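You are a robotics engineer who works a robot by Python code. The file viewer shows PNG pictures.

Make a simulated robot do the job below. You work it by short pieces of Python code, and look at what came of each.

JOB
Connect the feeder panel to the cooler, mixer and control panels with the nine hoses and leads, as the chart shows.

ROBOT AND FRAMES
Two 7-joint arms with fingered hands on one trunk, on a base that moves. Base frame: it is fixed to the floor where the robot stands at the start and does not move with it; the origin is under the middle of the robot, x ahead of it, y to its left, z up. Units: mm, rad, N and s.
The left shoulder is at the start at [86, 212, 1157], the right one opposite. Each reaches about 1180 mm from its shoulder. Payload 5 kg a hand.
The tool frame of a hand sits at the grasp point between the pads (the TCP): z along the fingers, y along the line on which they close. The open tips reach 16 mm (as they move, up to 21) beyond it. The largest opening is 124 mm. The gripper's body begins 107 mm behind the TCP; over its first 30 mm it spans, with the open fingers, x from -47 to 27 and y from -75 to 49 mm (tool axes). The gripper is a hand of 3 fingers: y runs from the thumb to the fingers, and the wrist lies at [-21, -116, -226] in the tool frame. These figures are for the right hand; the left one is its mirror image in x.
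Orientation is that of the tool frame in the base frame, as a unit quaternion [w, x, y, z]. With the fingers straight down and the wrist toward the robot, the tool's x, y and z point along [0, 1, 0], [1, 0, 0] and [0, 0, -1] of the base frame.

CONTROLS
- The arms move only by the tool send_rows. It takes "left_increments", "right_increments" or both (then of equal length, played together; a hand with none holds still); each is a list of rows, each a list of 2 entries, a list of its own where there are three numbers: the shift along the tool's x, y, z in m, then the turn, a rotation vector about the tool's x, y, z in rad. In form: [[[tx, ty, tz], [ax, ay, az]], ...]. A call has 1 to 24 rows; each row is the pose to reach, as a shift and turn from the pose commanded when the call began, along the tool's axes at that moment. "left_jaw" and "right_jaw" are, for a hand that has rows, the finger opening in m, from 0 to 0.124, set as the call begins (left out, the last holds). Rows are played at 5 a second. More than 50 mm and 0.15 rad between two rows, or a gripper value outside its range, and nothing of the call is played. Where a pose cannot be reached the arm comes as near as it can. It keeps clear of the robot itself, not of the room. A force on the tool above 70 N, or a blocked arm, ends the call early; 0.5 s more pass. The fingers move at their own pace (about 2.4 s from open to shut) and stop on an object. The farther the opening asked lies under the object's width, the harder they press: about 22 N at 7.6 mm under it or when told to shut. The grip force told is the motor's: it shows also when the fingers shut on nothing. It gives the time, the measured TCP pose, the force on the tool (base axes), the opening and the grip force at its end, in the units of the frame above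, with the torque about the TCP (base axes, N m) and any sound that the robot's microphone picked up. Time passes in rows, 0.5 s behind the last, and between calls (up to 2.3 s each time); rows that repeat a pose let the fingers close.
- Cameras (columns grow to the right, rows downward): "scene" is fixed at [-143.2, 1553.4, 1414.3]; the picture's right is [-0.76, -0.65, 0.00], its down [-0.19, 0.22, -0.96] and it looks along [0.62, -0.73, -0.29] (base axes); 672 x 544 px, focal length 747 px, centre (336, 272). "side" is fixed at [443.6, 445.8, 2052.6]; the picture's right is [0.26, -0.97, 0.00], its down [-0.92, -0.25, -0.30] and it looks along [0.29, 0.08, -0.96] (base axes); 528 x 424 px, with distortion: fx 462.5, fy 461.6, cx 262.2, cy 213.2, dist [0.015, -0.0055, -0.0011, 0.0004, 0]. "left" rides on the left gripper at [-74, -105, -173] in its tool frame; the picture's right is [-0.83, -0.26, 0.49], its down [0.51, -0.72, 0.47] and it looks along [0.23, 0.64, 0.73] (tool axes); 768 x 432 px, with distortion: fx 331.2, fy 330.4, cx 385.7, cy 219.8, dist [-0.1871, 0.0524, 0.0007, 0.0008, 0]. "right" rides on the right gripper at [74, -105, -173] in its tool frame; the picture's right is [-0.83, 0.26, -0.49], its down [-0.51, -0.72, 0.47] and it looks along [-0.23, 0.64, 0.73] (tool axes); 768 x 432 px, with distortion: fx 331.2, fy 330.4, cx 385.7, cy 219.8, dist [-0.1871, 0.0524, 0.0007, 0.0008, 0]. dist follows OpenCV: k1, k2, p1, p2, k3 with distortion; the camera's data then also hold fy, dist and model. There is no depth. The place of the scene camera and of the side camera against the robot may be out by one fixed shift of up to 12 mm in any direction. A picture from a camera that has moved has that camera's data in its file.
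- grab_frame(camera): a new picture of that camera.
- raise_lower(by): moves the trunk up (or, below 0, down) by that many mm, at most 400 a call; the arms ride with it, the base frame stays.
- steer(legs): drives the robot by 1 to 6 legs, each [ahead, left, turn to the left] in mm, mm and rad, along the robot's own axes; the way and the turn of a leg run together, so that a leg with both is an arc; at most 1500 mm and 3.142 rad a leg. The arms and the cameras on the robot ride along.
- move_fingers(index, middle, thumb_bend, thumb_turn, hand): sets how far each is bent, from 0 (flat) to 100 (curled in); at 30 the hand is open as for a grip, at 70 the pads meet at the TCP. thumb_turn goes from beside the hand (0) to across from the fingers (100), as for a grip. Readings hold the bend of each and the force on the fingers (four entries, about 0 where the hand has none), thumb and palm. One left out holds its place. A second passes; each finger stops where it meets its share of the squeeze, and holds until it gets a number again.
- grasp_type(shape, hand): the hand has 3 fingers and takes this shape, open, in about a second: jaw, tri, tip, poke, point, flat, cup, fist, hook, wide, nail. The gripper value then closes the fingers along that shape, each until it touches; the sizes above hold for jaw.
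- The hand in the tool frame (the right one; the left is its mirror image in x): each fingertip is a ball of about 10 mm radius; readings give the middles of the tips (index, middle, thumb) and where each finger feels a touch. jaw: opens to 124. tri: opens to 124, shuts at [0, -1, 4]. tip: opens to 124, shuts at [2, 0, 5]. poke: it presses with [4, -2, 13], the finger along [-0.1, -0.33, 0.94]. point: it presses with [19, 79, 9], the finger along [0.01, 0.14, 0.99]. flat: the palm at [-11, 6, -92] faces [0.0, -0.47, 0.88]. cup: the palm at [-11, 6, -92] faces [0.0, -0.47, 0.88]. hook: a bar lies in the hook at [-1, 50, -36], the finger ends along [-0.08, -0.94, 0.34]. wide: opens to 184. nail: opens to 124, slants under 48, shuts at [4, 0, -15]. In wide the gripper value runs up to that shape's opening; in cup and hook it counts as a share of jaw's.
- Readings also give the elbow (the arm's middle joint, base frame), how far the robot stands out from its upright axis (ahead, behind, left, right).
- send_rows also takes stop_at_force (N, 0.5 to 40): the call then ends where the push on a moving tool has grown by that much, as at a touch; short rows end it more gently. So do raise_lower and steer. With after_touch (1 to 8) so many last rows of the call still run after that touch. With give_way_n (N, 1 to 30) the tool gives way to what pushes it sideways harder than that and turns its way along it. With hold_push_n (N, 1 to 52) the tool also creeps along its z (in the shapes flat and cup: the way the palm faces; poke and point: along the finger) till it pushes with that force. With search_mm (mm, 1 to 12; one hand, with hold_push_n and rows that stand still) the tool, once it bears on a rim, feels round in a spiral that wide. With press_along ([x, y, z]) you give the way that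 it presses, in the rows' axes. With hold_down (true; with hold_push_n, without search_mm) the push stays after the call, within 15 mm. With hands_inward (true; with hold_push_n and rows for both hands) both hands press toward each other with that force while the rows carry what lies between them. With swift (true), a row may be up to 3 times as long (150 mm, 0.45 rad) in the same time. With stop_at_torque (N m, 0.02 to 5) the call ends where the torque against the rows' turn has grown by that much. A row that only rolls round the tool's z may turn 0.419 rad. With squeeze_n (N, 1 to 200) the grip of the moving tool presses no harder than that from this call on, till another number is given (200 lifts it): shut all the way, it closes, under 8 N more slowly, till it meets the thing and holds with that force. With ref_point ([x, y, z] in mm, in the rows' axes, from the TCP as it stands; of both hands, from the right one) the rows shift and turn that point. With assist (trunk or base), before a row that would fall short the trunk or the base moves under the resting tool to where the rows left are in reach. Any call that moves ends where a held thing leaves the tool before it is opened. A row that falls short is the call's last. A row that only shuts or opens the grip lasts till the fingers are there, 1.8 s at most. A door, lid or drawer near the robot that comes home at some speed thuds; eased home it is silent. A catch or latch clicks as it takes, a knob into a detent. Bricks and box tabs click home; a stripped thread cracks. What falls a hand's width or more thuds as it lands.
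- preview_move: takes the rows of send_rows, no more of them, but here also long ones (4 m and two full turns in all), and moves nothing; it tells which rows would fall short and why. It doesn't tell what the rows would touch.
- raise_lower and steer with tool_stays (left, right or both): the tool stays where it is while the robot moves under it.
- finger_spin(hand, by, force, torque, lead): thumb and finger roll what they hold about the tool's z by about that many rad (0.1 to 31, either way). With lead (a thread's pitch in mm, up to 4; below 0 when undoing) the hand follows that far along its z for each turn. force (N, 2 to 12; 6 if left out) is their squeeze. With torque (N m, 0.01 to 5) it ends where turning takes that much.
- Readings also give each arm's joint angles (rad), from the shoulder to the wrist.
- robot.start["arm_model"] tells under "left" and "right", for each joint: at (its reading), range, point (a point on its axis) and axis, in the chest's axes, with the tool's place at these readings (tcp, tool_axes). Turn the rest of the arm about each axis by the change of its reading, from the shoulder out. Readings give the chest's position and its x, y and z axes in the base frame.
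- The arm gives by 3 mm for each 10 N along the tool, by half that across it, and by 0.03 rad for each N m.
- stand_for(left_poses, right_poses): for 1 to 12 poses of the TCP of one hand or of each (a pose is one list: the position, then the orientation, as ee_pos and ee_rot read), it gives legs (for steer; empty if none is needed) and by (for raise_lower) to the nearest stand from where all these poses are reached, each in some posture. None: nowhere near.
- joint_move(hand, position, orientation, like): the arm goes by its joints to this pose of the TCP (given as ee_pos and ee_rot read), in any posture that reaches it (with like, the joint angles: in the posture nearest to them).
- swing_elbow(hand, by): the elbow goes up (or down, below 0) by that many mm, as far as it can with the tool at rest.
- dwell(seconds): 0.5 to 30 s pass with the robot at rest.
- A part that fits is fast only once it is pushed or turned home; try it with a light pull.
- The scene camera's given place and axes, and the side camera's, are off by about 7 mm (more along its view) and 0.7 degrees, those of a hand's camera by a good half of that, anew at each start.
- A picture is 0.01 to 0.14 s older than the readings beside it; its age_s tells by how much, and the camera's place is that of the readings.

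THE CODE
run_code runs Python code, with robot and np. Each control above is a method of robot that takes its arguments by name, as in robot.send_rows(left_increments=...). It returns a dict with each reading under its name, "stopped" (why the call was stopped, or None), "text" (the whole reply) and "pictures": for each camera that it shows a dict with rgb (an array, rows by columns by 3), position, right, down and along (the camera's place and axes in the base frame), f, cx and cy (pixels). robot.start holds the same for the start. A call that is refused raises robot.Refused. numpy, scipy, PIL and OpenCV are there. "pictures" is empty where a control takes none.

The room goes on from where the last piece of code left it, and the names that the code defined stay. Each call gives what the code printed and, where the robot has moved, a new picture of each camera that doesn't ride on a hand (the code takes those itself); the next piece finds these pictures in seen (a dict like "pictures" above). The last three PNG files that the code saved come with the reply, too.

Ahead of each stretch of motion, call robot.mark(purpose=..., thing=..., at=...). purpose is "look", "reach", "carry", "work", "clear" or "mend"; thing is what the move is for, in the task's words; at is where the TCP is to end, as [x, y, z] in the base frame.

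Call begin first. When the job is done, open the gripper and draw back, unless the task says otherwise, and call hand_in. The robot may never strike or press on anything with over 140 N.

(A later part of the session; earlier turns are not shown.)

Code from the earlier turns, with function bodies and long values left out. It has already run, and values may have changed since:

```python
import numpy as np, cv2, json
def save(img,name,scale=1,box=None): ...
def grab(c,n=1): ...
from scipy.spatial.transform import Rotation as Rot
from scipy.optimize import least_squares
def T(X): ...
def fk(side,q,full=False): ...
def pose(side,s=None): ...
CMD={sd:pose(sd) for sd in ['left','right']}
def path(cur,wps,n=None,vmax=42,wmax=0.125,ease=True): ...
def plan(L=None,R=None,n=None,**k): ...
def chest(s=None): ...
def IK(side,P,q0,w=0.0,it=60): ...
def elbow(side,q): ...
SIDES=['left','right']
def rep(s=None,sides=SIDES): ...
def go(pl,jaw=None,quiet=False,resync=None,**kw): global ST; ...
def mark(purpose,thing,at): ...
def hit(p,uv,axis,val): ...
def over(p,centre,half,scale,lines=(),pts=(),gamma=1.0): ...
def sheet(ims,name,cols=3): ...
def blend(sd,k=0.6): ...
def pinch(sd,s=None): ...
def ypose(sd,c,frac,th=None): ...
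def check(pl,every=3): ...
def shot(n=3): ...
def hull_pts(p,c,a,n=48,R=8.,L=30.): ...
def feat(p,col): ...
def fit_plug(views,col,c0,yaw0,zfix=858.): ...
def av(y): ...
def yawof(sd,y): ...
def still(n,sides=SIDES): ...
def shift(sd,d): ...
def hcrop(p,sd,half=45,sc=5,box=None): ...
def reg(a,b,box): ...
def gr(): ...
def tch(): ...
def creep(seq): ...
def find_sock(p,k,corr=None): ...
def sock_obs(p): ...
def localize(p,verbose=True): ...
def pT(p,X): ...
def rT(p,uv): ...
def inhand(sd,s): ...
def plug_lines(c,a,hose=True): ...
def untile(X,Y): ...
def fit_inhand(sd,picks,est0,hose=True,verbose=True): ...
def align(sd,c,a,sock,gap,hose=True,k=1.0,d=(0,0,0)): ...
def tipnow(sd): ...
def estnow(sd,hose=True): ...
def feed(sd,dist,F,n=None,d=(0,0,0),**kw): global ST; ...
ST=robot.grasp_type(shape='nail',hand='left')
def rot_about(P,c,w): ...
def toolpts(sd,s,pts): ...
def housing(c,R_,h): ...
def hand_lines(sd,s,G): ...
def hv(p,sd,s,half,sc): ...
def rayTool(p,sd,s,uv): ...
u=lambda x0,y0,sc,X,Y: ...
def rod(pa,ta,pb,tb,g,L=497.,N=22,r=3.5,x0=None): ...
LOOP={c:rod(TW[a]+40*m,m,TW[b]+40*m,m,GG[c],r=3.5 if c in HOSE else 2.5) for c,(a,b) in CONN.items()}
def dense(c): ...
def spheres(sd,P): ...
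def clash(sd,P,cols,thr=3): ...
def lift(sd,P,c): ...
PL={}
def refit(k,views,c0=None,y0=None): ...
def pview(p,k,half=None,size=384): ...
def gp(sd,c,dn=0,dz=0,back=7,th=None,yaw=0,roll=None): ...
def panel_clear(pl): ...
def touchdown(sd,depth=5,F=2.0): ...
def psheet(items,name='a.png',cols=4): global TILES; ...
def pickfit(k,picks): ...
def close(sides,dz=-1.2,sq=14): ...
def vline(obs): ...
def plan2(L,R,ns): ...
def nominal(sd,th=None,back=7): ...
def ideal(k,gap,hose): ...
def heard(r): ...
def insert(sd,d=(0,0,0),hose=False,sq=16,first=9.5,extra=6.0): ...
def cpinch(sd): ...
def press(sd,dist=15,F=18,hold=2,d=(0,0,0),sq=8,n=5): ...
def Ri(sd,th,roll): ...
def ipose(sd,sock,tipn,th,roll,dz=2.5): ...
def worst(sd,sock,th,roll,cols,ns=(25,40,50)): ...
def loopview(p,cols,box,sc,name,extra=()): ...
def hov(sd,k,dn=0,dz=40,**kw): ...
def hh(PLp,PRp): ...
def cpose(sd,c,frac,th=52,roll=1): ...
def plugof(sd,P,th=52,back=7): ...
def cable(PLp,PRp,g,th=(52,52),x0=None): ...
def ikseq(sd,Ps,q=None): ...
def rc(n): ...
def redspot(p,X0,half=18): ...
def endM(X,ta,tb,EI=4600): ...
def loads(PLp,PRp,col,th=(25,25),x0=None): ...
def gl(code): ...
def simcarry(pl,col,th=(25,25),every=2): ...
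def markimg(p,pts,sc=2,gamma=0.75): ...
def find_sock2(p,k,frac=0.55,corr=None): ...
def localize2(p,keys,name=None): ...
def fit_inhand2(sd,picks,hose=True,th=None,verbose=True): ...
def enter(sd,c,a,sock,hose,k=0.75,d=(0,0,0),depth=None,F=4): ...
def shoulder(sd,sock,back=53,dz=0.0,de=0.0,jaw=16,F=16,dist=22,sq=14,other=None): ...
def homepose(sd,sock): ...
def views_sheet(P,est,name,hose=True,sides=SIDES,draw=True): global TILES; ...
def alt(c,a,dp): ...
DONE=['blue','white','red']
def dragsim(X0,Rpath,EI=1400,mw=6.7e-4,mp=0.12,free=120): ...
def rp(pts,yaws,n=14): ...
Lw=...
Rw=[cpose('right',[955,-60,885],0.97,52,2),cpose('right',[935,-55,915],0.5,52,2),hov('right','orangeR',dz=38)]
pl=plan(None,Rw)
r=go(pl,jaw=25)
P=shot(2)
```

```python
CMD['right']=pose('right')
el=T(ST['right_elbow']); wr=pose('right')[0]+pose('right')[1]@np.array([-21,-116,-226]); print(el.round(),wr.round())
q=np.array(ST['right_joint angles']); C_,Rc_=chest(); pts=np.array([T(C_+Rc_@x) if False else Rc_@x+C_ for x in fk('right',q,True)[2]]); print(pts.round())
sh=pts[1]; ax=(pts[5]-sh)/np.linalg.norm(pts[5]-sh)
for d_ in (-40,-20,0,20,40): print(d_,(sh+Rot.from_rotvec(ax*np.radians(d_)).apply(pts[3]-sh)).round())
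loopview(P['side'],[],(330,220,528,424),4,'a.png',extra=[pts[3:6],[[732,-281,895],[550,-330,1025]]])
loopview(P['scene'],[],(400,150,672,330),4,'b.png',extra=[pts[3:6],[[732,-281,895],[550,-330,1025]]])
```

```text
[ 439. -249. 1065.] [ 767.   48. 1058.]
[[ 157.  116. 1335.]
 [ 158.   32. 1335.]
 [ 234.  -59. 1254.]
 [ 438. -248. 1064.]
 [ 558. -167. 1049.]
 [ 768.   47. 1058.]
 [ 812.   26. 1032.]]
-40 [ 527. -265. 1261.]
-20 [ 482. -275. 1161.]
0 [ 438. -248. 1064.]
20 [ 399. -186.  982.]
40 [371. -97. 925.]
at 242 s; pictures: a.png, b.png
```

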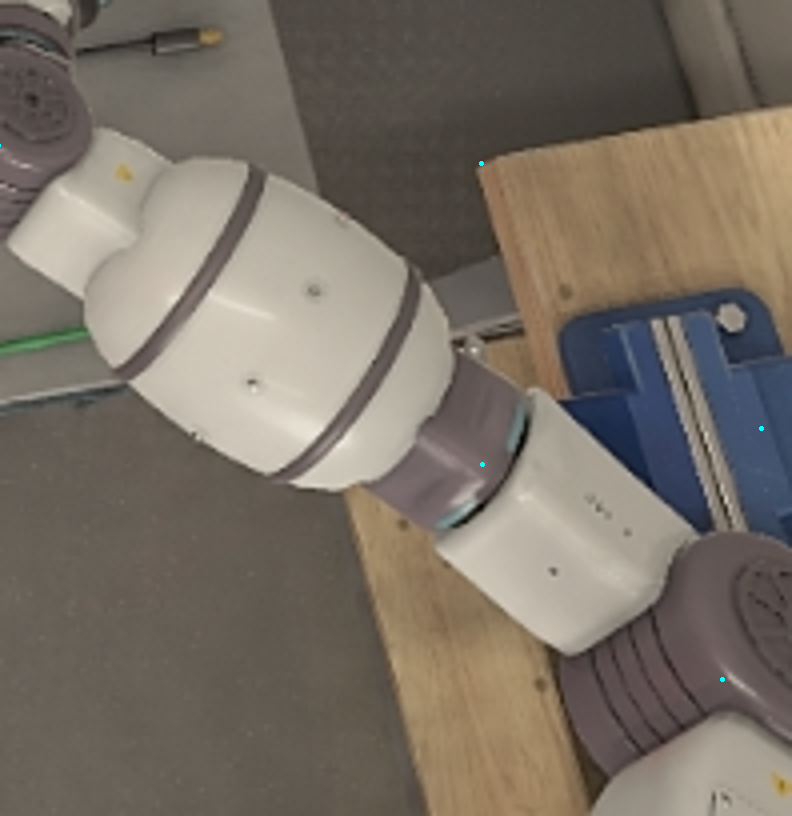

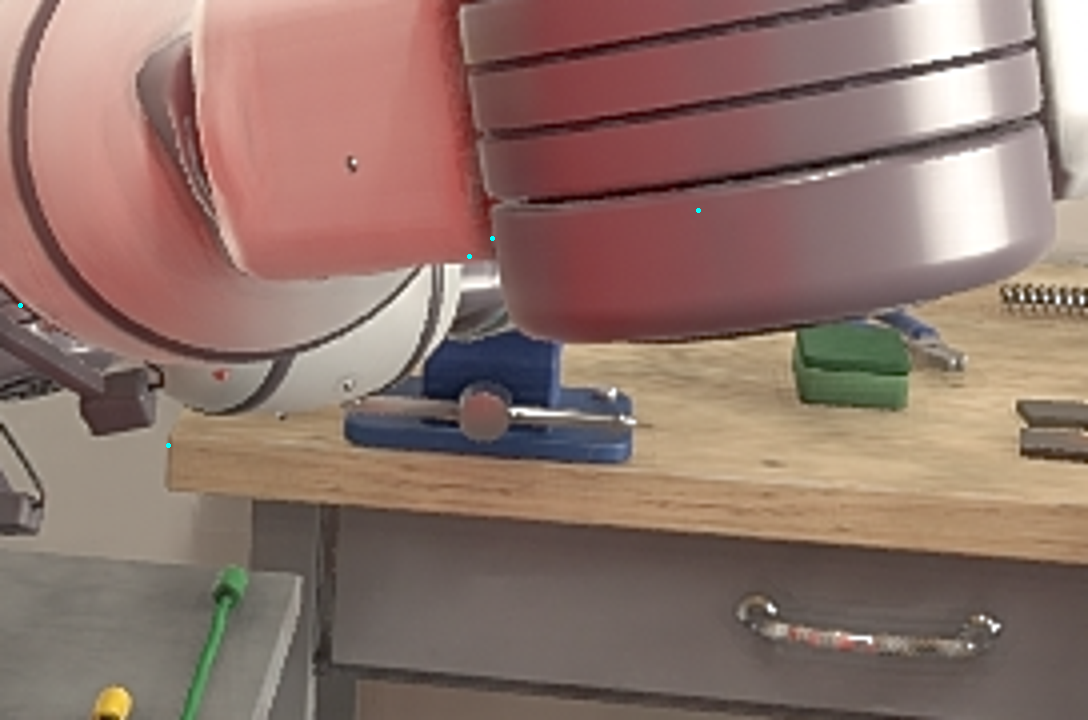

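```python
def check(pl,every=3):
    q={sd:np.array(ST[sd+'_joint angles']) for sd in SIDES}; n=len(next(iter(pl.values()))); mind=1e9; lo={sd:None for sd in pl}; bad={}
    for i in range(n):
        Pp={sd:(pl[sd][i] if sd in pl else CMD[sd]) for sd in SIDES}
        for sd in pl:
            q[sd],e=IK(sd,Pp[sd],q[sd],0,12); el=elbow(sd,q[sd])
            if lo[sd] is None or el[2]<lo[sd][2]: lo[sd]=el
            if e>0.01: bad[(sd,i)]=round(e,2)
        mind=min(mind,hh(Pp['left'],Pp['right'])[0])
    print('rows',n,'hand-hand',mind,{sd:('elbow lowest',lo[sd].round().tolist(),q[sd].round(2).tolist()) for sd in pl},bad or '')
    ok=mind>10 and not bad and ('right' not in pl or lo['right'][2]>1150 or lo['right'][1]>-150) and ('left' not in pl or lo['left'][2]>1020)
    if not ok: print('CHECK FAILS')
    return ok
mark('mend','orange lead',CMD['right'][0])
ST=robot.swing_elbow(hand='right',by=200); CMD['right']=pose('right'); rep(ST,['right'])
Rw=[hov('right','orangeR',dz=30)]
pl=plan(None,Rw); print(check(pl))
```

```text
t 243.2 stopped: stopped (right hand): the arm was blocked; the commanded pose is now the measured one
  > right hand out of reach, approached as far as the arm can: row 1
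  > the right forearm leant on something, up to 31 N
  > stops so far: 2
  > stopped (right hand): the arm was blocked; the commanded pose is now the measured one
right p [935.  -68.7 903.6] err [0. 0. 0.] [0. 0. 0.] F [-0.7 -0.5 -0.7] M [-0.01 -0.02 -0.02] gap 24.6 grip 0.0
    tips [[5.5, 22.5, -15.4], [-11.8, -4.1, -57.3], [3.1, -23.1, -16.6]] ff [0.0, 0.1, 0.1, 0.0, 0.1, 0.0] elbow [ 439. -252. 1066.] q [ 1.03  0.7  -1.    1.67 -0.08 -1.31  0.31]
rows 6 hand-hand 174 {'right': ('elbow lowest', [480.0, -170.0, 1043.0], [1.07, 0.51, -0.98, 1.45, -0.19, -1.63, 0.46])} 
CHECK FAILS
False
at 243 s; pictures: scene, side
```

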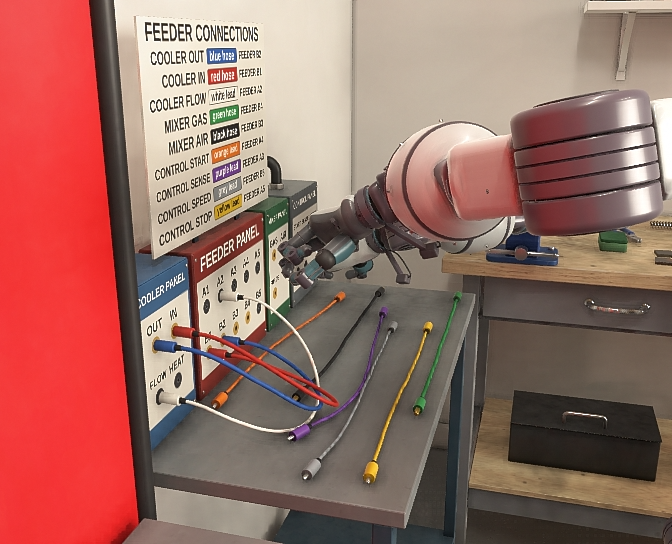

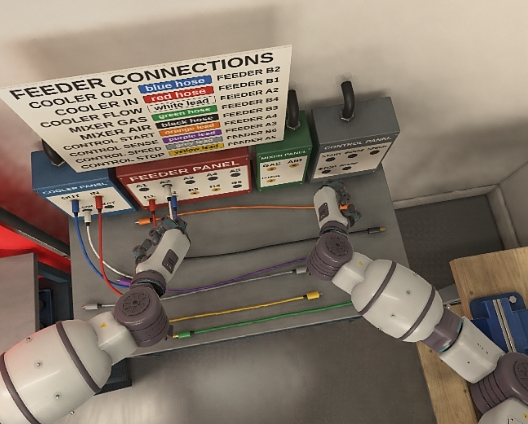

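```python
q0=np.array(ST['right_joint angles']); e0=elbow('right',q0); pc=cpinch('right')
for d_,dy in (((0,0,60),0),((-40,0,0),0),((0,50,0),0),((0,0,0),15),((-30,0,80),0),((-30,40,100),10),((-20,40,120),0)):
    Pn=rot_about(shift('right',d_),pc+d_,[0,0,np.radians(dy)]); q=q0; tr=[]
    for P_ in path(CMD['right'],[Pn],6,ease=False):
        q,e=IK('right',P_,q,0,12); tr.append(elbow('right',q)-e0)
    print(d_,dy,tr[0].round(),tr[-1].round(),q.round(2),hh(CMD['left'],Pn)[0])
# vise corners from the earlier pictures
for uv in ((330+614/4,220+325/4),(330+712/4,220+310/4),(500,352),(520,349)): print(uv,hit(P['side'],uv,2,1010).round())
```

```text
(0, 0, 60) 0 [ 1. -2.  3.] [ 9. -9. 20.] [ 1.08  0.72 -0.97  1.74 -0.02 -1.38  0.25] 234
(-40, 0, 0) 0 [-4. -4. -0.] [-23. -19.  -2.] [ 0.98  0.75 -1.    1.78 -0.1  -1.37  0.34] 249
(0, 50, 0) 0 [ 2.  4. -2.] [ 17.  31. -12.] [ 1.04  0.62 -1.03  1.66 -0.12 -1.38  0.31] 189
(0, 0, 0) 15 [-5. -8.  3.] [-25. -41.  21.] [ 1.02  0.81 -1.03  1.73  0.   -1.05  0.21] 286
(-30, 0, 80) 0 [-1. -5.  4.] [ -3. -25.  25.] [ 1.07  0.76 -0.96  1.85 -0.   -1.45  0.25] 244
(-30, 40, 100) 10 [-1. -7.  5.] [ -0. -30.  35.] [ 1.09  0.78 -0.98  1.91  0.06 -1.36  0.17] 244
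(-20, 40, 120) 0 [ 3. -1.  5.] [28.  2. 30.] [ 1.13  0.69 -0.96  1.85  0.01 -1.53  0.21] 212
(483.5, 301.25) [ 616. -277. 1010.]
(508.0, 297.5) [ 614. -333. 1010.]
(500, 352) [ 506. -278. 1010.]
(520, 349) [ 504. -322. 1010.]
at 243 s; pictures: none, as the robot has not moved
```

```python
ST=robot.raise_lower(by=90,stop_at_force=10)
for sd in SIDES: CMD[sd]=pose(sd)
rep(); print([l for l in ST['text'].split('\n') if l.startswith(('trunk','chest','robot'))])
```

```text
t 246.7 stopped: None
  > right hand out of reach, approached as far as the arm can: row 1
  > the right forearm leant on something, up to 22 N
  > stops so far: 2
left p [ 892.6  424.7 1093.6] err [0. 0. 0.] [0. 0. 0.] F [ 0.   0.  -0.3] M [ 0.   -0.02 -0.01] gap 24.0 grip 0.1
    tips [[-4.9, 23.7, -14.1], [12.8, -4.1, -56.6], [-3.1, -22.8, -15.5]] ff [0.1, 0.0, 0.0, 0.0, 0.0, 0.0] elbow [ 427.  777. 1207.] q [ 1.15  0.8  -1.15  1.92  0.37 -1.04 -0.06]
right p [935.8 -71.  946.1] err [0. 0. 0.] [0. 0. 0.] F [ 0.4  0.7 -0.9] M [-0.02  0.03  0.  ] gap 24.6 grip 0.0
    tips [[5.5, 22.5, -15.4], [-11.8, -4.1, -57.3], [3.1, -23.1, -16.6]] ff [0.0, 0.0, 0.1, 0.1, 0.0, 0.1] elbow [ 386. -168. 1028.] q [ 0.69  0.48 -0.61  1.57 -0.23 -1.22  0.  ]
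['trunk travel left (down, up): [-563.0, 0.0]', 'robot x, y, heading: [5.3, 269.0, 0.44]', 'chest position: [-8.5, 261.3, 1379.8]', 'chest axes: [[0.8977, 0.4243, -0.119], [-0.4274, 0.9041, -0.0001], [0.1075, 0.051, 0.9929]]']
at 247 s; pictures: scene, side
```

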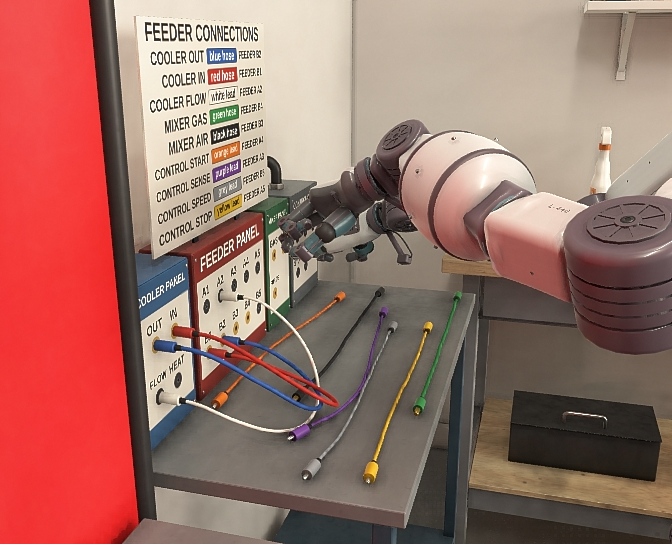

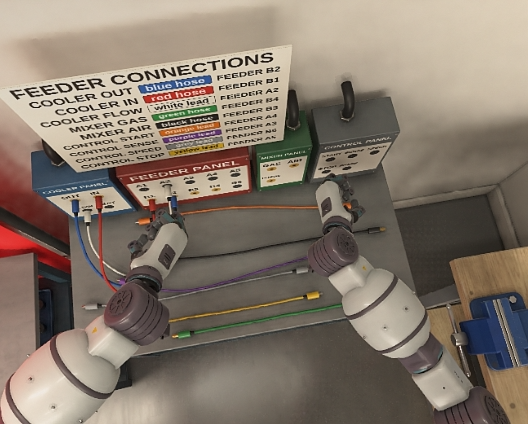

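```python
VIS=np.array([[n_,e_,1012.] for n_ in np.linspace(503,617,6) for e_ in np.linspace(-275,-420,6)])
def armpts(sd,q):
    C_,Rc_=chest(); return np.array([Rc_@x+C_ for x in fk(sd,q,True)[2]])
def segd(A,B_,Q):
    t=np.clip((Q-A)@(B_-A)/((B_-A)@(B_-A)),0,1); return np.linalg.norm(Q-(A+t[:,None]*(B_-A)),axis=1).min()
def vised(el,wr): return round(segd(el,el+(wr-el)*0.7,VIS))
print('at contact',vised(np.array([439,-252,1066.]),np.array([768,47,1058.])))
q0=np.array(ST['right_joint angles'])
for d_ in ((0,0,0),(0,0,60),(0,50,60),(0,60,120)):
    q,e=IK('right',shift('right',d_),q0,0,40); pts=armpts('right',q); sh=pts[1]; ax=(pts[5]-sh)/np.linalg.norm(pts[5]-sh)
    out=[]
    for a_ in range(0,-90,-10):
        el=sh+Rot.from_rotvec(ax*np.radians(a_)).apply(pts[3]-sh); out.append((el.round().astype(int).tolist(),vised(el,pts[5])))
    print(d_,out)
```

```text
at contact 80
(0, 0, 0) [([386, -169, 1029], 151), ([402, -204, 1064], 128), ([420, -231, 1105], 126), ([440, -250, 1149], 146), ([460, -260, 1196], 180), ([481, -261, 1244], 215), ([501, -253, 1291], 246), ([521, -236, 1337], 273), ([538, -211, 1379], 298)]
(0, 0, 60) [([400, -176, 1044], 143), ([414, -212, 1082], 128), ([430, -241, 1126], 137), ([446, -261, 1173], 168), ([464, -272, 1224], 208), ([481, -273, 1275], 247), ([498, -265, 1326], 281), ([514, -248, 1375], 309), ([529, -223, 1420], 333)]
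(0, 50, 60) [([414, -144, 1038], 160), ([430, -180, 1074], 135), ([447, -209, 1116], 135), ([465, -230, 1163], 162), ([483, -241, 1213], 204), ([501, -244, 1263], 250), ([517, -237, 1314], 290), ([533, -221, 1364], 324), ([546, -196, 1410], 354)]
(0, 60, 120) [([436, -140, 1055], 157), ([450, -178, 1093], 137), ([464, -208, 1137], 147), ([479, -230, 1186], 182), ([493, -243, 1238], 229), ([506, -246, 1292], 280), ([519, -240, 1346], 325), ([530, -224, 1398], 363), ([539, -200, 1446], 394)]
at 247 s; pictures: none, as the robot has not moved
```

```python
def check(pl,every=3):
    q={sd:np.array(ST[sd+'_joint angles']) for sd in SIDES}; n=len(next(iter(pl.values()))); mind=1e9; lo={sd:None for sd in pl}; bad={}; vd=1e9
    for i in range(n):
        Pp={sd:(pl[sd][i] if sd in pl else CMD[sd]) for sd in SIDES}
        for sd in pl:
            q[sd],e=IK(sd,Pp[sd],q[sd],0,12); pts=armpts(sd,q[sd]); el=pts[3]
            if sd=='right': vd=min(vd,vised(el,pts[5]))
            if lo[sd] is None or el[2]<lo[sd][2]: lo[sd]=el
            if e>0.01: bad[(sd,i)]=round(e,2)
        mind=min(mind,hh(Pp['left'],Pp['right'])[0])
    print('rows',n,'hand-hand',mind,'vise',vd,{sd:('elbow lowest',lo[sd].round().tolist(),q[sd].round(2).tolist()) for sd in pl},bad or '')
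    ok=mind>10 and not bad and vd>135 and ('left' not in pl or lo['left'][2]>1020)
    if not ok: print('CHECK FAILS')
    return ok
ST=robot.swing_elbow(hand='right',by=270); CMD['right']=pose('right'); rep(ST,['right'])
Rw=[hov('right','orangeR',dz=40),hov('right','orangeR',dz=12)]
pl=plan(None,Rw); print(check(pl)); panel_clear(pl)
```

```text
t 249.4 stopped: None
  > stops so far: 2
right p [935.7 -70.7 947. ] err [0. 0. 0.] [0. 0. 0.] F [ 0.5 -0.3  0.1] M [-0.04  0.01  0.  ] gap 24.6 grip 0.1
    tips [[5.5, 22.5, -15.4], [-11.8, -4.1, -57.3], [3.1, -23.1, -16.6]] ff [0.0, 0.0, 0.0, 0.0, 0.0, 0.1] elbow [ 502. -251. 1292.] q [ 1.48  0.71 -1.88  1.57  0.22 -1.22  0.8 ]
rows 6 hand-hand 181 vise 241 {'right': ('elbow lowest', [538.0, -158.0, 1226.0], [1.36, 0.49, -1.83, 1.23, 0.34, -1.46, 0.95])} 
True
{'right': {'panel': 13.5, 'table': 13.6, 'post': 590}}
at 249 s; pictures: scene, side
```

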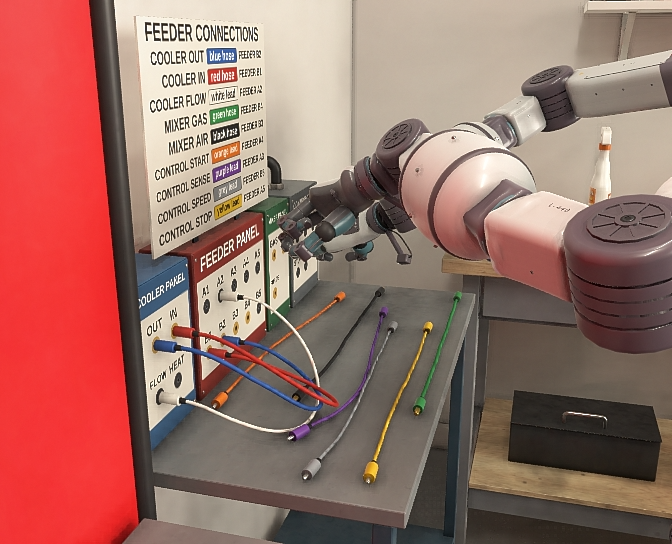

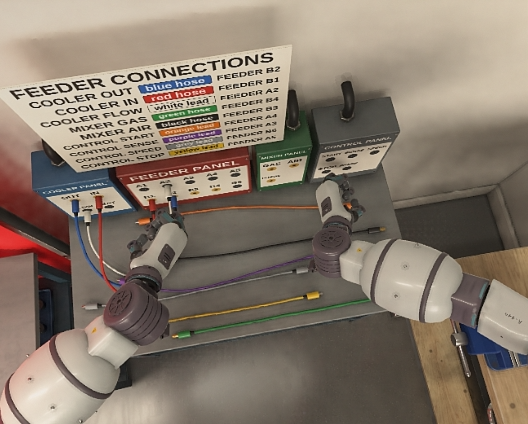

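```python
Rw=[hov('right','orangeR',dz=35),hov('right','orangeR',dz=1)]
pl=plan(None,Rw,n=7); assert check(pl)
mark('reach','orange lead',Rw[-1][0])
r=go(pl); tch(); print(pinch('right').round(1))
p=grab('right',2); localize(p,False); refit('orangeR',[p])
blend('right',0.6)
pl={'right':[hov('right','orangeR',dz=-1.2)]*4}
print(pl['right'][0][0]-CMD['right'][0])
if not r['stopped'] and np.linalg.norm(pl['right'][0][0]-CMD['right'][0])<7:
    r=go(pl,jaw=0,squeeze_n=14); tch(); print(pinch('right').round(1))
sheet([hcrop(grab('right',1),'right',70,5)],'b.png',1)
```

```text
rows 7 hand-hand 181 vise 238 {'right': ('elbow lowest', [538.0, -154.0, 1220.0], [1.34, 0.48, -1.83, 1.21, 0.33, -1.45, 0.96])} 
t 251.3 stopped: None
  > right joints allow a turn about the tool's z of: [1.222, -1.745]
  > stops so far: 2
right p [933.9 -67.2 855.9] err [0.9 1.  0.1] [-0.001  0.007 -0.002] F [-0.  -1.  -0.4] M [-0.03  0.01  0.  ] gap 24.6 grip 0.0
    tips [[5.5, 22.5, -15.4], [-11.8, -4.1, -57.3], [3.1, -23.1, -16.6]] ff [0.0, 0.0, 0.0, 0.0, 0.1, 0.1] elbow [ 536. -150. 1219.] q [ 1.34  0.47 -1.82  1.2   0.34 -1.45  0.95]
touch None None
[933.5 -52.6 861.8]
orangeR [935.9 -60.5 858. ] -77.0
[ 5.693  0.188 -2.242]
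Traceback (most recent call last):
  File "code137", line 11, in <module>
    r=go(pl,jaw=0,squeeze_n=14); tch(); print(pinch('right').round(1))
  File "code13", line 20, in go
    r=robot.send_rows(**a,**kw); ST=r
Refused: row 1 steps farther than a row can; nothing moved
at 251 s; pictures: scene, side
```

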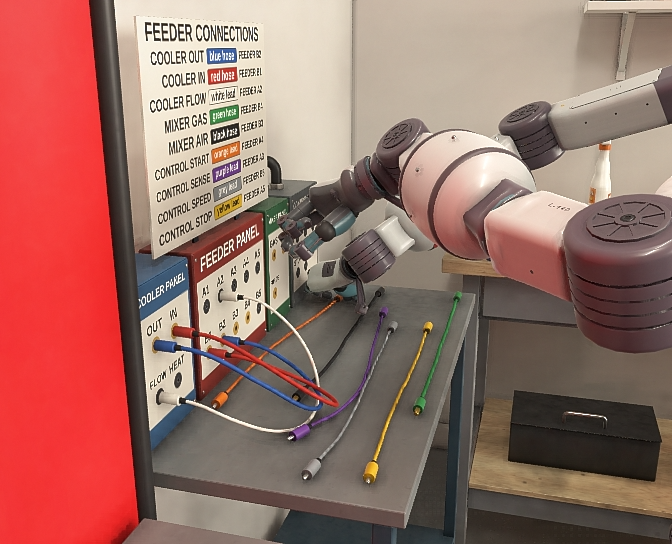

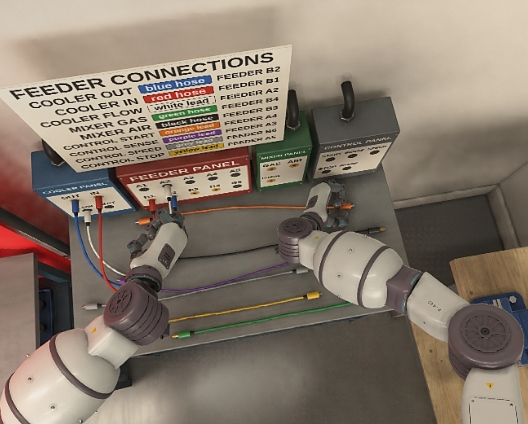

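```python
PL['orangeR']=(np.array([931.9,-60.6,858.]),np.radians(-94.9))
r=go({'right':[hov('right','orangeR',dz=-1.2)]*4},jaw=0,squeeze_n=14); tch(); print(pinch('right').round(1))
Rw=[cpose('right',[925,-52,895],-0.05,52,2),cpose('right',[865,-45,985],-0.08,56,2),cpose('right',[785,-75,1010],-0.08,58,2),cpose('right',[735,-165,1005],-0.05,58,2)]
Lw=[cpose('left',[878,418,1095],0.58,50,1),cpose('left',[890,385,1070],0.45,51,2),cpose('left',[915,320,1000],0.33,52,2),cpose('left',[925,285,935],0.28,52,2)]
pl=plan2(Lw,Rw,[2,4,4,5]); ok=check(pl); panel_clear(pl)
```

```text
t 252.5 stopped: None
  > right joints allow a turn about the tool's z of: [1.222, -1.92]
  > stops so far: 2
right p [932.3 -69.  854.8] err [-0.7 -0.8  1.2] [ 0.003  0.004 -0.002] F [ 1.6 -1.   4. ] M [ 0.07 -0.04  0.  ] gap 11.4 grip 13.9
    tips [[5.5, 15.0, -14.9], [-12.0, -3.3, -58.9], [2.5, -16.1, -17.1]] ff [8.6, 0.0, 0.1, 0.1, 4.1, 0.0] elbow [ 537. -154. 1222.] q [ 1.34  0.48 -1.82  1.2   0.33 -1.45  0.96]
touch None [[8.5, 7.9, -10.0], None, [4.9, -7.8, -15.7]]
[931.9 -54.5 860.7]
left max step 27.8 0.061
right max step 31.0 0.029
rows 15 hand-hand 28 vise 238 {'left': ('elbow lowest', [496.0, 560.0, 1103.0], [1.04, 0.29, -1.25, 1.42, -0.13, -1.39, 0.38]), 'right': ('elbow lowest', [536.0, -162.0, 1228.0], [1.51, 0.96, -1.9, 1.99, 0.26, -1.79, 0.94])} 
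{'left': {'panel': 39.6, 'table': 75.9, 'post': 298}, 'right': {'panel': 16.1, 'table': 17.2, 'post': 581}}
at 252 s; pictures: scene, side
```

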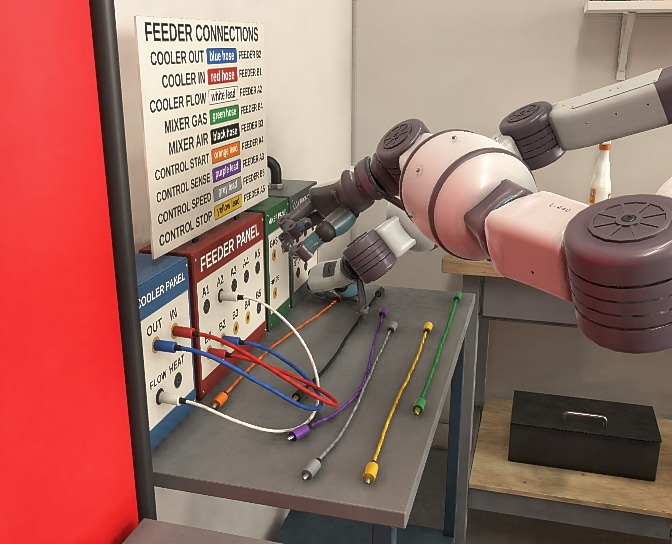

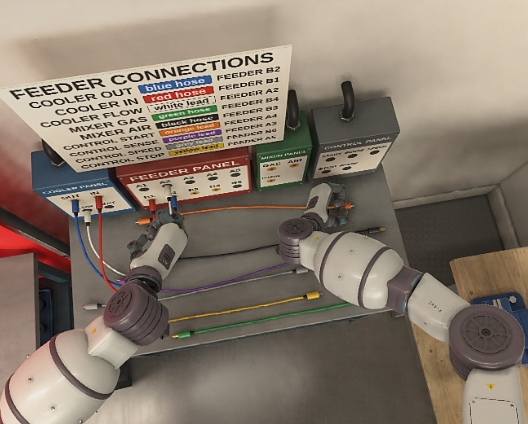

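```python
print([hh(a_,b_) for a_,b_ in zip(pl['left'],pl['right'])])
Lw=[cpose('left',[878,420,1096],0.59,50,1),cpose('left',[882,410,1088],0.54,50,2),cpose('left',[895,375,1055],0.44,51,2),cpose('left',[918,310,975],0.32,52,2)]
pl=plan2(Lw,Rw,[2,4,4,5]); assert check(pl); panel_clear(pl)
mark('carry','orange lead',Rw[-1][0])
r=go(pl); tch()
P=shot(2)
for c_ in P: localize(P[c_],False)
save(P['left']['rgb'],'a.png',1.6)
```

```text
[(193, 'iMCP', 'wrist'), (183, 'iMCP', 'wrist'), (169, 'iMCP', 'wrist'), (150, 'iMCP', 'wrist'), (136, 'iMCP', 'wrist'), (126, 'wrist', 'wrist'), (91, 'wrist', 'wrist'), (57, 'wrist', 'wrist'), (34, 'wrist', 'wrist'), (28, 'wrist', 'wrist'), (34, 'wrist', 'wrist'), (46, 'wrist', 'wrist'), (64, 'wrist', 'wrist'), (85, 'wrist', 'wrist'), (109, 'wrist', 'wrist')]
left max step 24.9 0.044
right max step 31.0 0.029
rows 15 hand-hand 110 vise 238 {'left': ('elbow lowest', [492.0, 602.0, 1117.0], [1.05, 0.37, -1.23, 1.55, -0.08, -1.39, 0.31]), 'right': ('elbow lowest', [536.0, -162.0, 1228.0], [1.51, 0.96, -1.9, 1.99, 0.26, -1.79, 0.94])} 
{'left': {'panel': 49.6, 'table': 115.9, 'post': 297}, 'right': {'panel': 16.1, 'table': 17.2, 'post': 581}}
t 256.7 stopped: None
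  > left joints allow a turn about the tool's z of: [2.793, -2.618]
  > right joints allow a turn about the tool's z of: [0.349, -3.491]
  > stops so far: 2
left p [926.4 323.1 971.4] err [-0.   1.3  2.3] [ 0.     0.    -0.002] F [-0.4  0.1 -0.9] M [0.   0.01 0.01] gap 24.0 grip 0.1
    tips [[-4.9, 23.7, -14.1], [12.8, -4.1, -56.6], [-3.1, -22.8, -15.5]] ff [0.1, 0.1, 0.0, 0.0, 0.1, 0.0] elbow [ 492.  600. 1118.] q [ 1.04  0.38 -1.22  1.55 -0.08 -1.39  0.3 ]
right p [ 734.9 -182.6 1001.5] err [-0.6 -2.6  0.8] [ 0.     0.    -0.008] F [ 0.2  0.  -0.7] M [-0.01  0.   -0.02] gap 8.8 grip 6.5
    tips [[5.7, 13.4, -13.3], [-12.2, -3.3, -70.6], [3.4, -17.4, -15.4]] ff [5.4, 0.0, 0.0, 0.1, 5.3, 0.0] elbow [ 421. -341. 1315.] q [ 1.51  0.96 -1.91  1.99  0.27 -1.8   0.95]
touch None [[5.1, 5.9, -13.7], None, [4.6, -7.7, -15.0]]
at 257 s; pictures: scene, side, a.png
```

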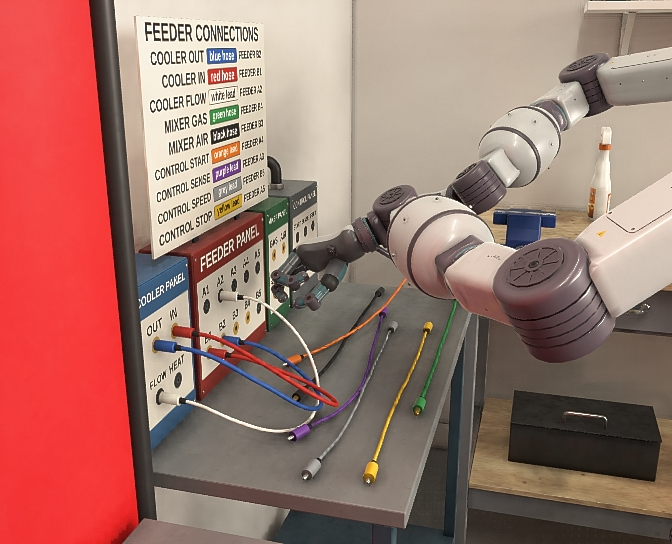

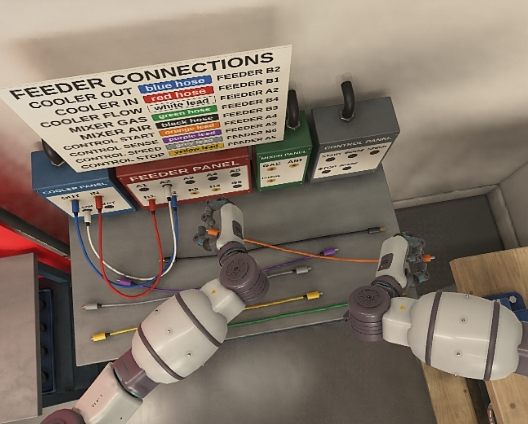

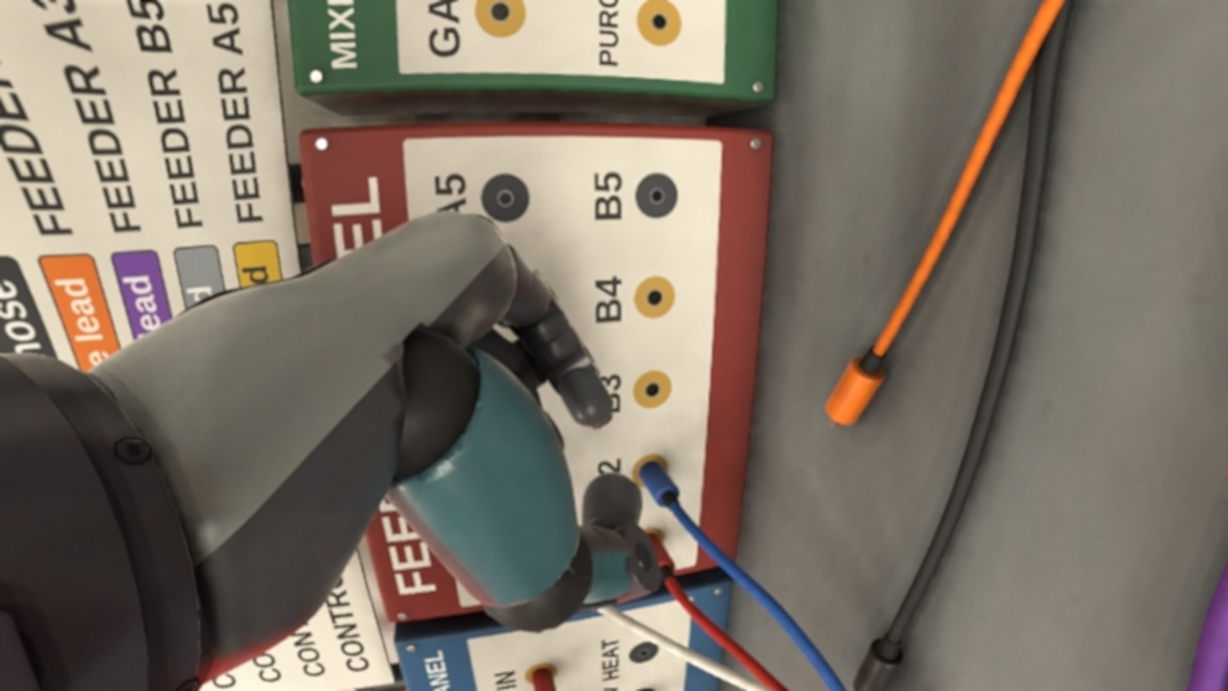

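```python
X_=hit(P['left'],(855/1.6,393/1.6),2,858); print(X_)
refit('orangeL',[P['left']],c0=X_,y0=np.radians(62))
psheet([(P['left'],'orangeL'),(P['scene'],'orangeL'),(P['side'],'orangeL')])
blend('left',0.6)
Lw=[hov('left','orangeL',dz=40),hov('left','orangeL',dz=0.5)]
pl=plan(Lw,None,n=6); check(pl); panel_clear(pl)
```

```text
[920.653 302.341 858.   ]
orangeL [921.5 302.  858. ] 63.0
rows 6 hand-hand 122 vise 1000000000.0 {'left': ('elbow lowest', [475.0, 561.0, 1076.0], [0.96, 0.29, -1.27, 1.34, -0.2, -1.28, 0.43])} 
{'left': {'panel': 47.8, 'table': 2.1, 'post': 415}}
at 257 s; pictures: a.png
```

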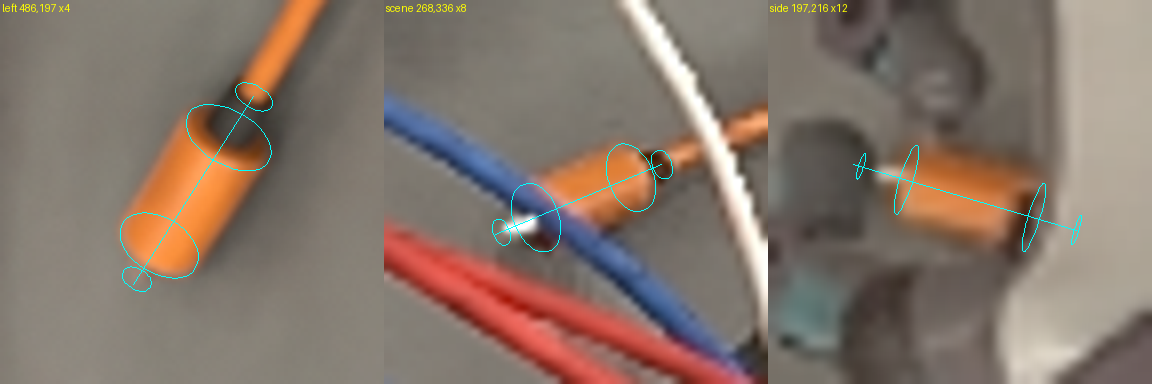

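```python
Lw=[hov('left','orangeL',dz=40,roll=0,back=5),hov('left','orangeL',dz=0.5,roll=0,back=5)]
pl=plan(Lw,None,n=6)
mark('reach','orange lead',Lw[-1][0])
r=go(pl,jaw=24); tch(); print(pinch('left').round(1))
if not r['stopped']:
    blend('left',0.5)
    r=go({'left':[hov('left','orangeL',dz=-1.2,roll=0,back=5)]*4},jaw=0,squeeze_n=14); tch(); print(pinch('left').round(1))
sheet([hcrop(grab('left',1),'left',70,5)],'b.png',1)
Lw=[cpose('left',[912,294,900],0.28,52,0),cpose('left',[840,320,945],0.15,52,1),cpose('left',[760,368,925],0.03,52,2),cpose('left',[746,382,863],0,52,2)]
Rw=[cpose('right',[735,-165,1003],-0.05,58,2),cpose('right',[738,-172,975],-0.03,55,2),cpose('right',[744,-156,925],0,52,2),cpose('right',[746,-148,863],0,52,2)]
pl=plan2(Lw,Rw,[2,4,4,4]); ok=check(pl); panel_clear(pl); simcarry(pl,'orange',(52,52))
```

```text
t 258.9 stopped: None
  > left joints allow a turn about the tool's z of: [1.92, -1.745]
  > stops so far: 2
left p [926.7 310.3 856.2] err [-0.4  0.6  0.9] [ 0.004 -0.004 -0.001] F [-0.8  0.4  0.6] M [ 0.01 -0.    0.  ] gap 24.0 grip 0.1
    tips [[-4.9, 23.7, -14.1], [12.8, -4.1, -56.6], [-3.1, -22.8, -15.5]] ff [0.0, 0.0, 0.0, 0.1, 0.1, 0.1] elbow [ 479.  557. 1080.] q [ 0.98  0.29 -1.28  1.33 -0.17 -1.28  0.4 ]
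touch None [[6.2, 6.5, -13.2], None, [5.7, -7.8, -14.9]]
[918.8 298.1 862. ]
t 260.2 stopped: None
  > left joints allow a turn about the tool's z of: [1.92, -1.745]
  > stops so far: 2
left p [927.1 310.  855.8] err [0.  0.3 2.2] [-0.003  0.    -0.   ] F [ 2.  -0.9  5.9] M [-0.1   0.05 -0.01] gap 11.0 grip 14.0
    tips [[-6.1, 14.4, -14.6], [13.0, -5.0, -59.2], [-3.3, -16.1, -16.8]] ff [11.2, 0.0, 0.1, 0.0, 6.2, 0.1] elbow [ 479.  557. 1080.] q [ 0.98  0.28 -1.28  1.33 -0.16 -1.28  0.4 ]
touch [[-7.2, 6.7, -9.9], None, [-3.6, -8.0, -14.1]] [[5.7, 6.1, -13.1], None, [5.1, -8.1, -15.7]]
[919.2 297.8 861.8]
left max step 29.4 0.06
right max step 16.6 0.024
rows 14 hand-hand 96 vise 168 {'left': ('elbow lowest', [410.0, 617.0, 1036.0], [0.8, 0.41, -1.23, 1.68, -0.28, -1.87, 0.63]), 'right': ('elbow lowest', [435.0, -312.0, 1255.0], [1.34, 0.88, -1.96, 1.81, 0.16, -1.57, 1.11])} 
{'left': {'panel': 48.0, 'table': 3.9, 'post': 392}, 'right': {'panel': 202.1, 'table': 3.9, 'post': 742}}
0 [(-7, 0), (-16, -4)] low [840. 137. 863.] nmin 737.0 len 498.0 {} 131
2 [(-12, -1), (-16, -3)] low [813.  99. 870.] nmin 737.0 len 498.0 {} 108
4 [(-14, 0), (-16, -2)] low [790.  88. 878.] nmin 738.0 len 498.0 {} 97
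6 [(-13, 0), (-14, -2)] low [774. 101. 880.] nmin 740.0 len 498.0 {} 96
8 [(-12, 0), (-12, -1)] low [754.  99. 879.] nmin 743.0 len 498.0 {} 103
10 [(-10, 0), (-10, 0)] low [749. 110. 868.] nmin 745.0 len 499.0 {} 105
12 [(-8, 0), (-7, 0)] low [746. 116. 853.] nmin 746.0 len 498.0 {} 105
13 [(-4, 1), (-4, -1)] low [755. 207. 853.] nmin 746.0 len 495.0 {} 104
at 260 s; pictures: scene, side, b.png
```

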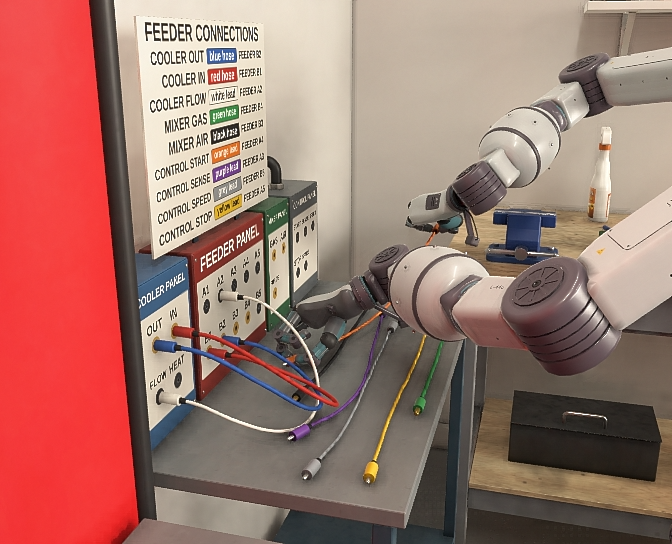

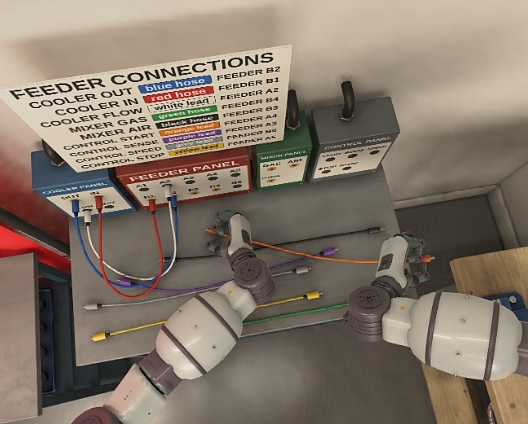

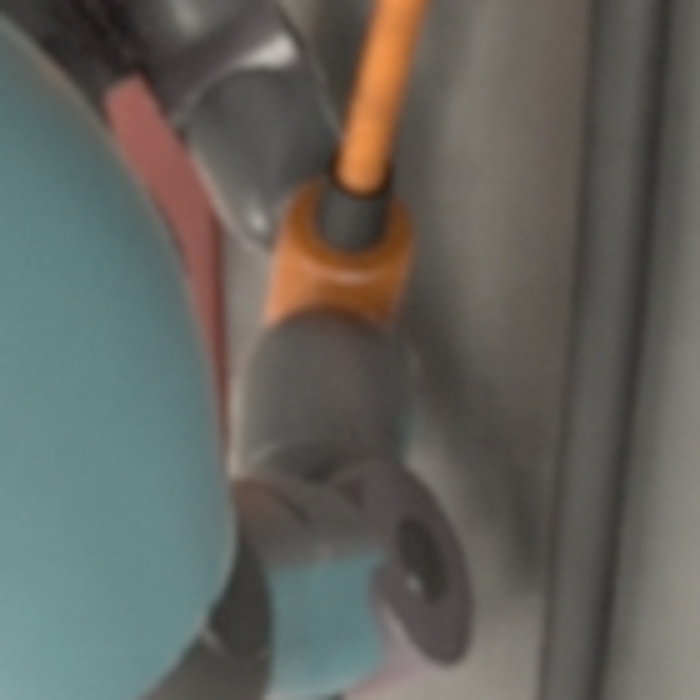

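```python
Lw=[cpose('left',[912,294,910],0.28,52,0),cpose('left',[840,320,965],0.15,52,1),cpose('left',[752,374,935],0.02,52,2),cpose('left',[746,385,862.5],0,52,1)]
Rw=[cpose('right',[735,-165,1005],-0.05,58,2),cpose('right',[738,-172,990],-0.03,55,2),cpose('right',[745,-152,935],0,52,2),cpose('right',[746,-148,862.5],0,52,2)]
pl=plan2(Lw,Rw,[2,4,4,5]); assert check(pl)
mark('carry','orange lead',Lw[-1][0])
r=go(pl); tch(); print([pinch(sd).round(1) for sd in SIDES])
P=shot(2)
for c_ in P: localize(P[c_],False)
loopview(P['side'],[],(60,170,440,370),4,'a.png')
```

```text
left max step 34.5 0.064
right max step 17.9 0.024
rows 15 hand-hand 95 vise 168 {'left': ('elbow lowest', [411.0, 619.0, 1037.0], [0.8, 0.41, -1.23, 1.68, -0.27, -1.87, 0.63]), 'right': ('elbow lowest', [435.0, -312.0, 1254.0], [1.34, 0.88, -1.96, 1.81, 0.16, -1.57, 1.11])} 
t 264.4 stopped: None
  > left joints allow a turn about the tool's z of: [3.491, -1.92]
  > right joints allow a turn about the tool's z of: [0.698, -4.189]
  > stops so far: 2
left p [749.1 400.5 856.7] err [1.5 1.  0.1] [ 0.     0.002 -0.001] F [-0.2  0.4  1.9] M [-0.02 -0.02 -0.03] gap 8.2 grip 10.2
    tips [[-6.0, 14.2, -14.8], [12.3, -2.7, -70.8], [-3.3, -16.1, -16.8]] ff [8.2, 0.1, 0.0, 0.0, 7.6, 0.0] elbow [ 412.  621. 1036.] q [ 0.8   0.42 -1.22  1.68 -0.27 -1.87  0.62]
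right p [ 747.6 -163.2  856.4] err [-0.1 -0.8 -0.2] [ 0.003  0.004 -0.004] F [-0.  -0.3  0.4] M [-0.04 -0.01 -0.02] gap 9.6 grip 6.8
    tips [[6.6, 14.4, -15.0], [-12.2, -3.3, -70.6], [4.4, -17.6, -16.1]] ff [5.4, 0.1, 0.1, 0.0, 5.4, 0.1] elbow [ 434. -315. 1250.] q [ 1.33  0.88 -1.95  1.81  0.16 -1.57  1.1 ]
touch [[-3.8, 5.8, -11.9], None, [-3.7, -7.6, -13.4]] [[6.4, 6.0, -14.5], None, [5.8, -7.8, -14.8]]
[array([747.5, 386.1, 862.6]), array([ 746. , -148.8,  862.3])]
at 264 s; pictures: scene, side, a.png
```

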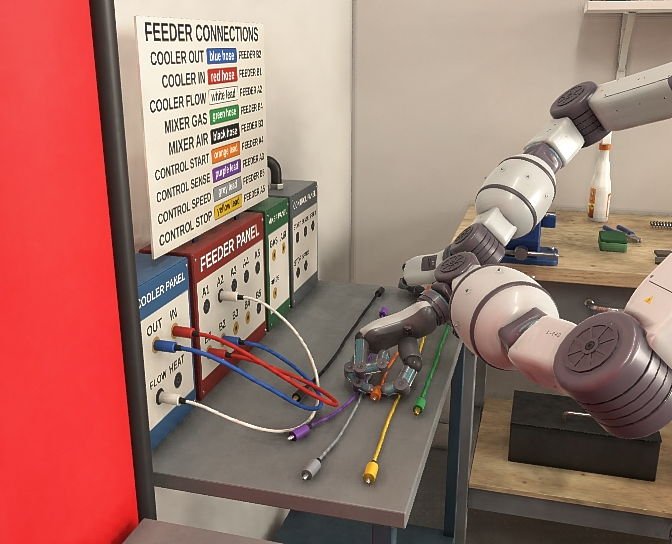

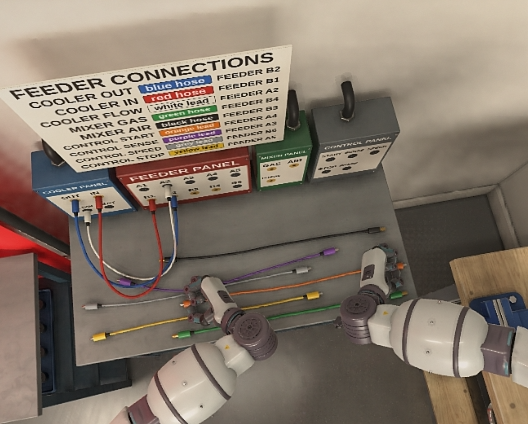

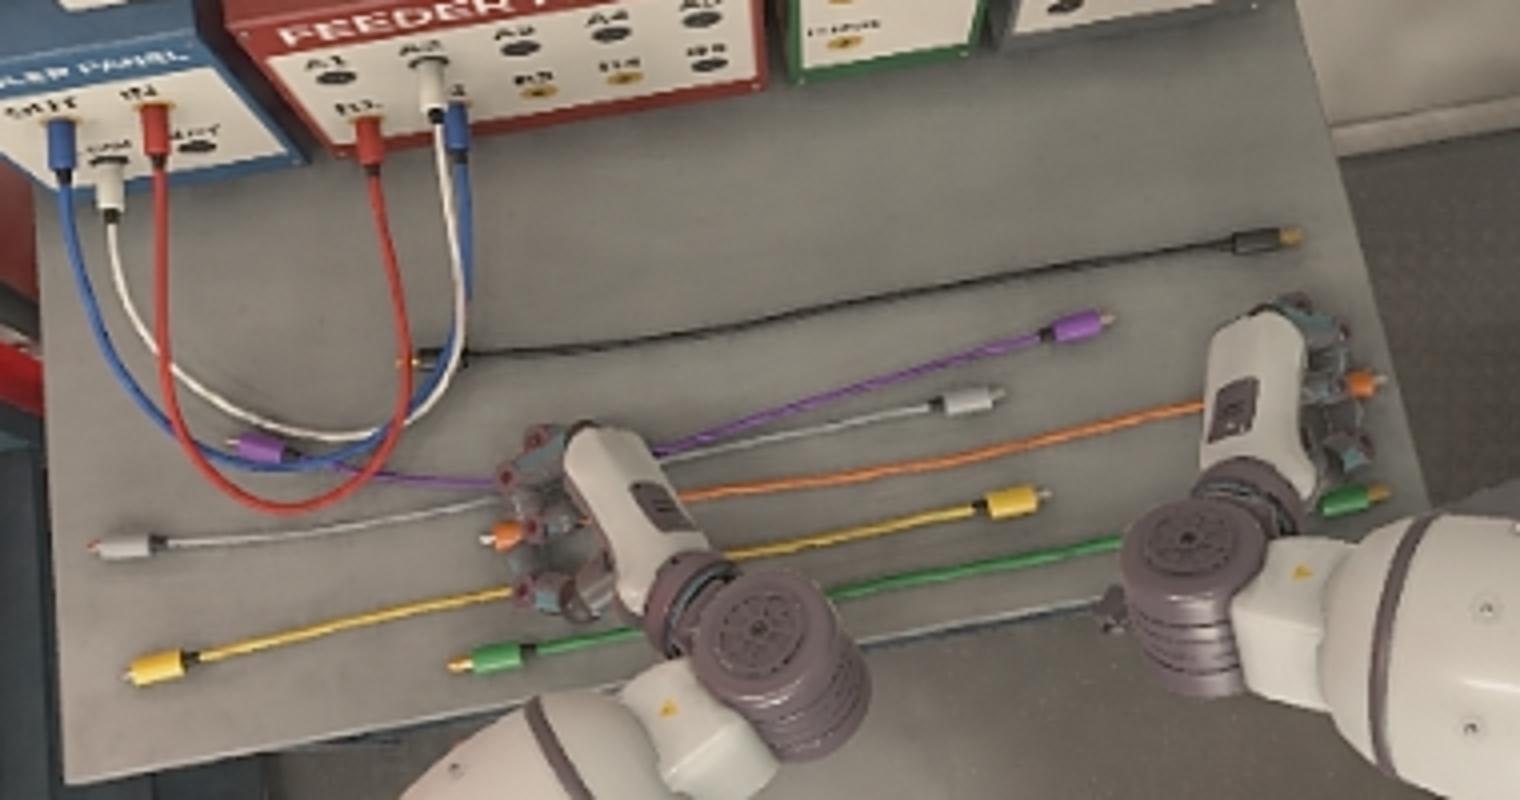

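```python
def fitloop(col,obs_,X0=None,lam=0.02):
    """nudge LOOP[col] smoothly so that it passes through picked pixels: obs_=[(picture,(u,v))]"""
    X0=LOOP[col] if X0 is None else X0; s_=np.linspace(0,1,len(X0)); Bs=np.stack([np.sin(np.pi*s_)**2*np.cos(k_*np.pi*s_) for k_ in range(3)],1)
    def res(v):
        X=X0+Bs@v.reshape(3,3); sd_=np.linspace(0,len(X)-1,400); D=np.stack([np.interp(sd_,np.arange(len(X)),X[:,k_]) for k_ in range(3)],1)
        pr={id(p):pT(p,D) for p,_ in obs_}
        return np.r_[[np.linalg.norm(pr[id(p)]-uv,axis=1).min() for p,uv in obs_],v*lam]
    v=least_squares(res,np.zeros(9),diff_step=None,x_scale=10).x; LOOP[col]=X0+Bs@v.reshape(3,3); print(col,LOOP[col][::4].round().tolist())
sd_=lambda X,Y:(P['side'],np.array([60+X/4-.5,170+Y/4-.5]))
fitloop('red',[sd_(160,300),sd_(172,415),sd_(230,490),sd_(290,512),sd_(360,480),sd_(405,400),sd_(400,300)]+[(P['scene'],np.array(u_)) for u_ in ((230,345),(280,368),(320,391),(336,402),(300,388))])
loopview(P['scene'],DONE,(140,260,440,510),4,'b.png')
PL['greyL']=(np.array([783,637,858.]),np.pi/2); PL['greyR']=(np.array([779.5,91,858.]),-np.pi/2)
refit('greyL',[P['side'],P['scene']]); refit('greyR',[P['side']])
psheet([(P['side'],'greyL'),(P['scene'],'greyL'),(P['side'],'greyR'),(P['right'],'greyR')])
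```

```text
red [[979.0, 553.0, 1002.0], [893.0, 567.0, 981.0], [814.0, 565.0, 936.0], [783.0, 502.0, 889.0], [847.0, 444.0, 888.0], [933.0, 441.0, 915.0]]
greyL [781.4 638.8 858. ] 91.6
greyR [780.4  90.1 858. ] -92.0
at 264 s; pictures: b.png, a.png
```

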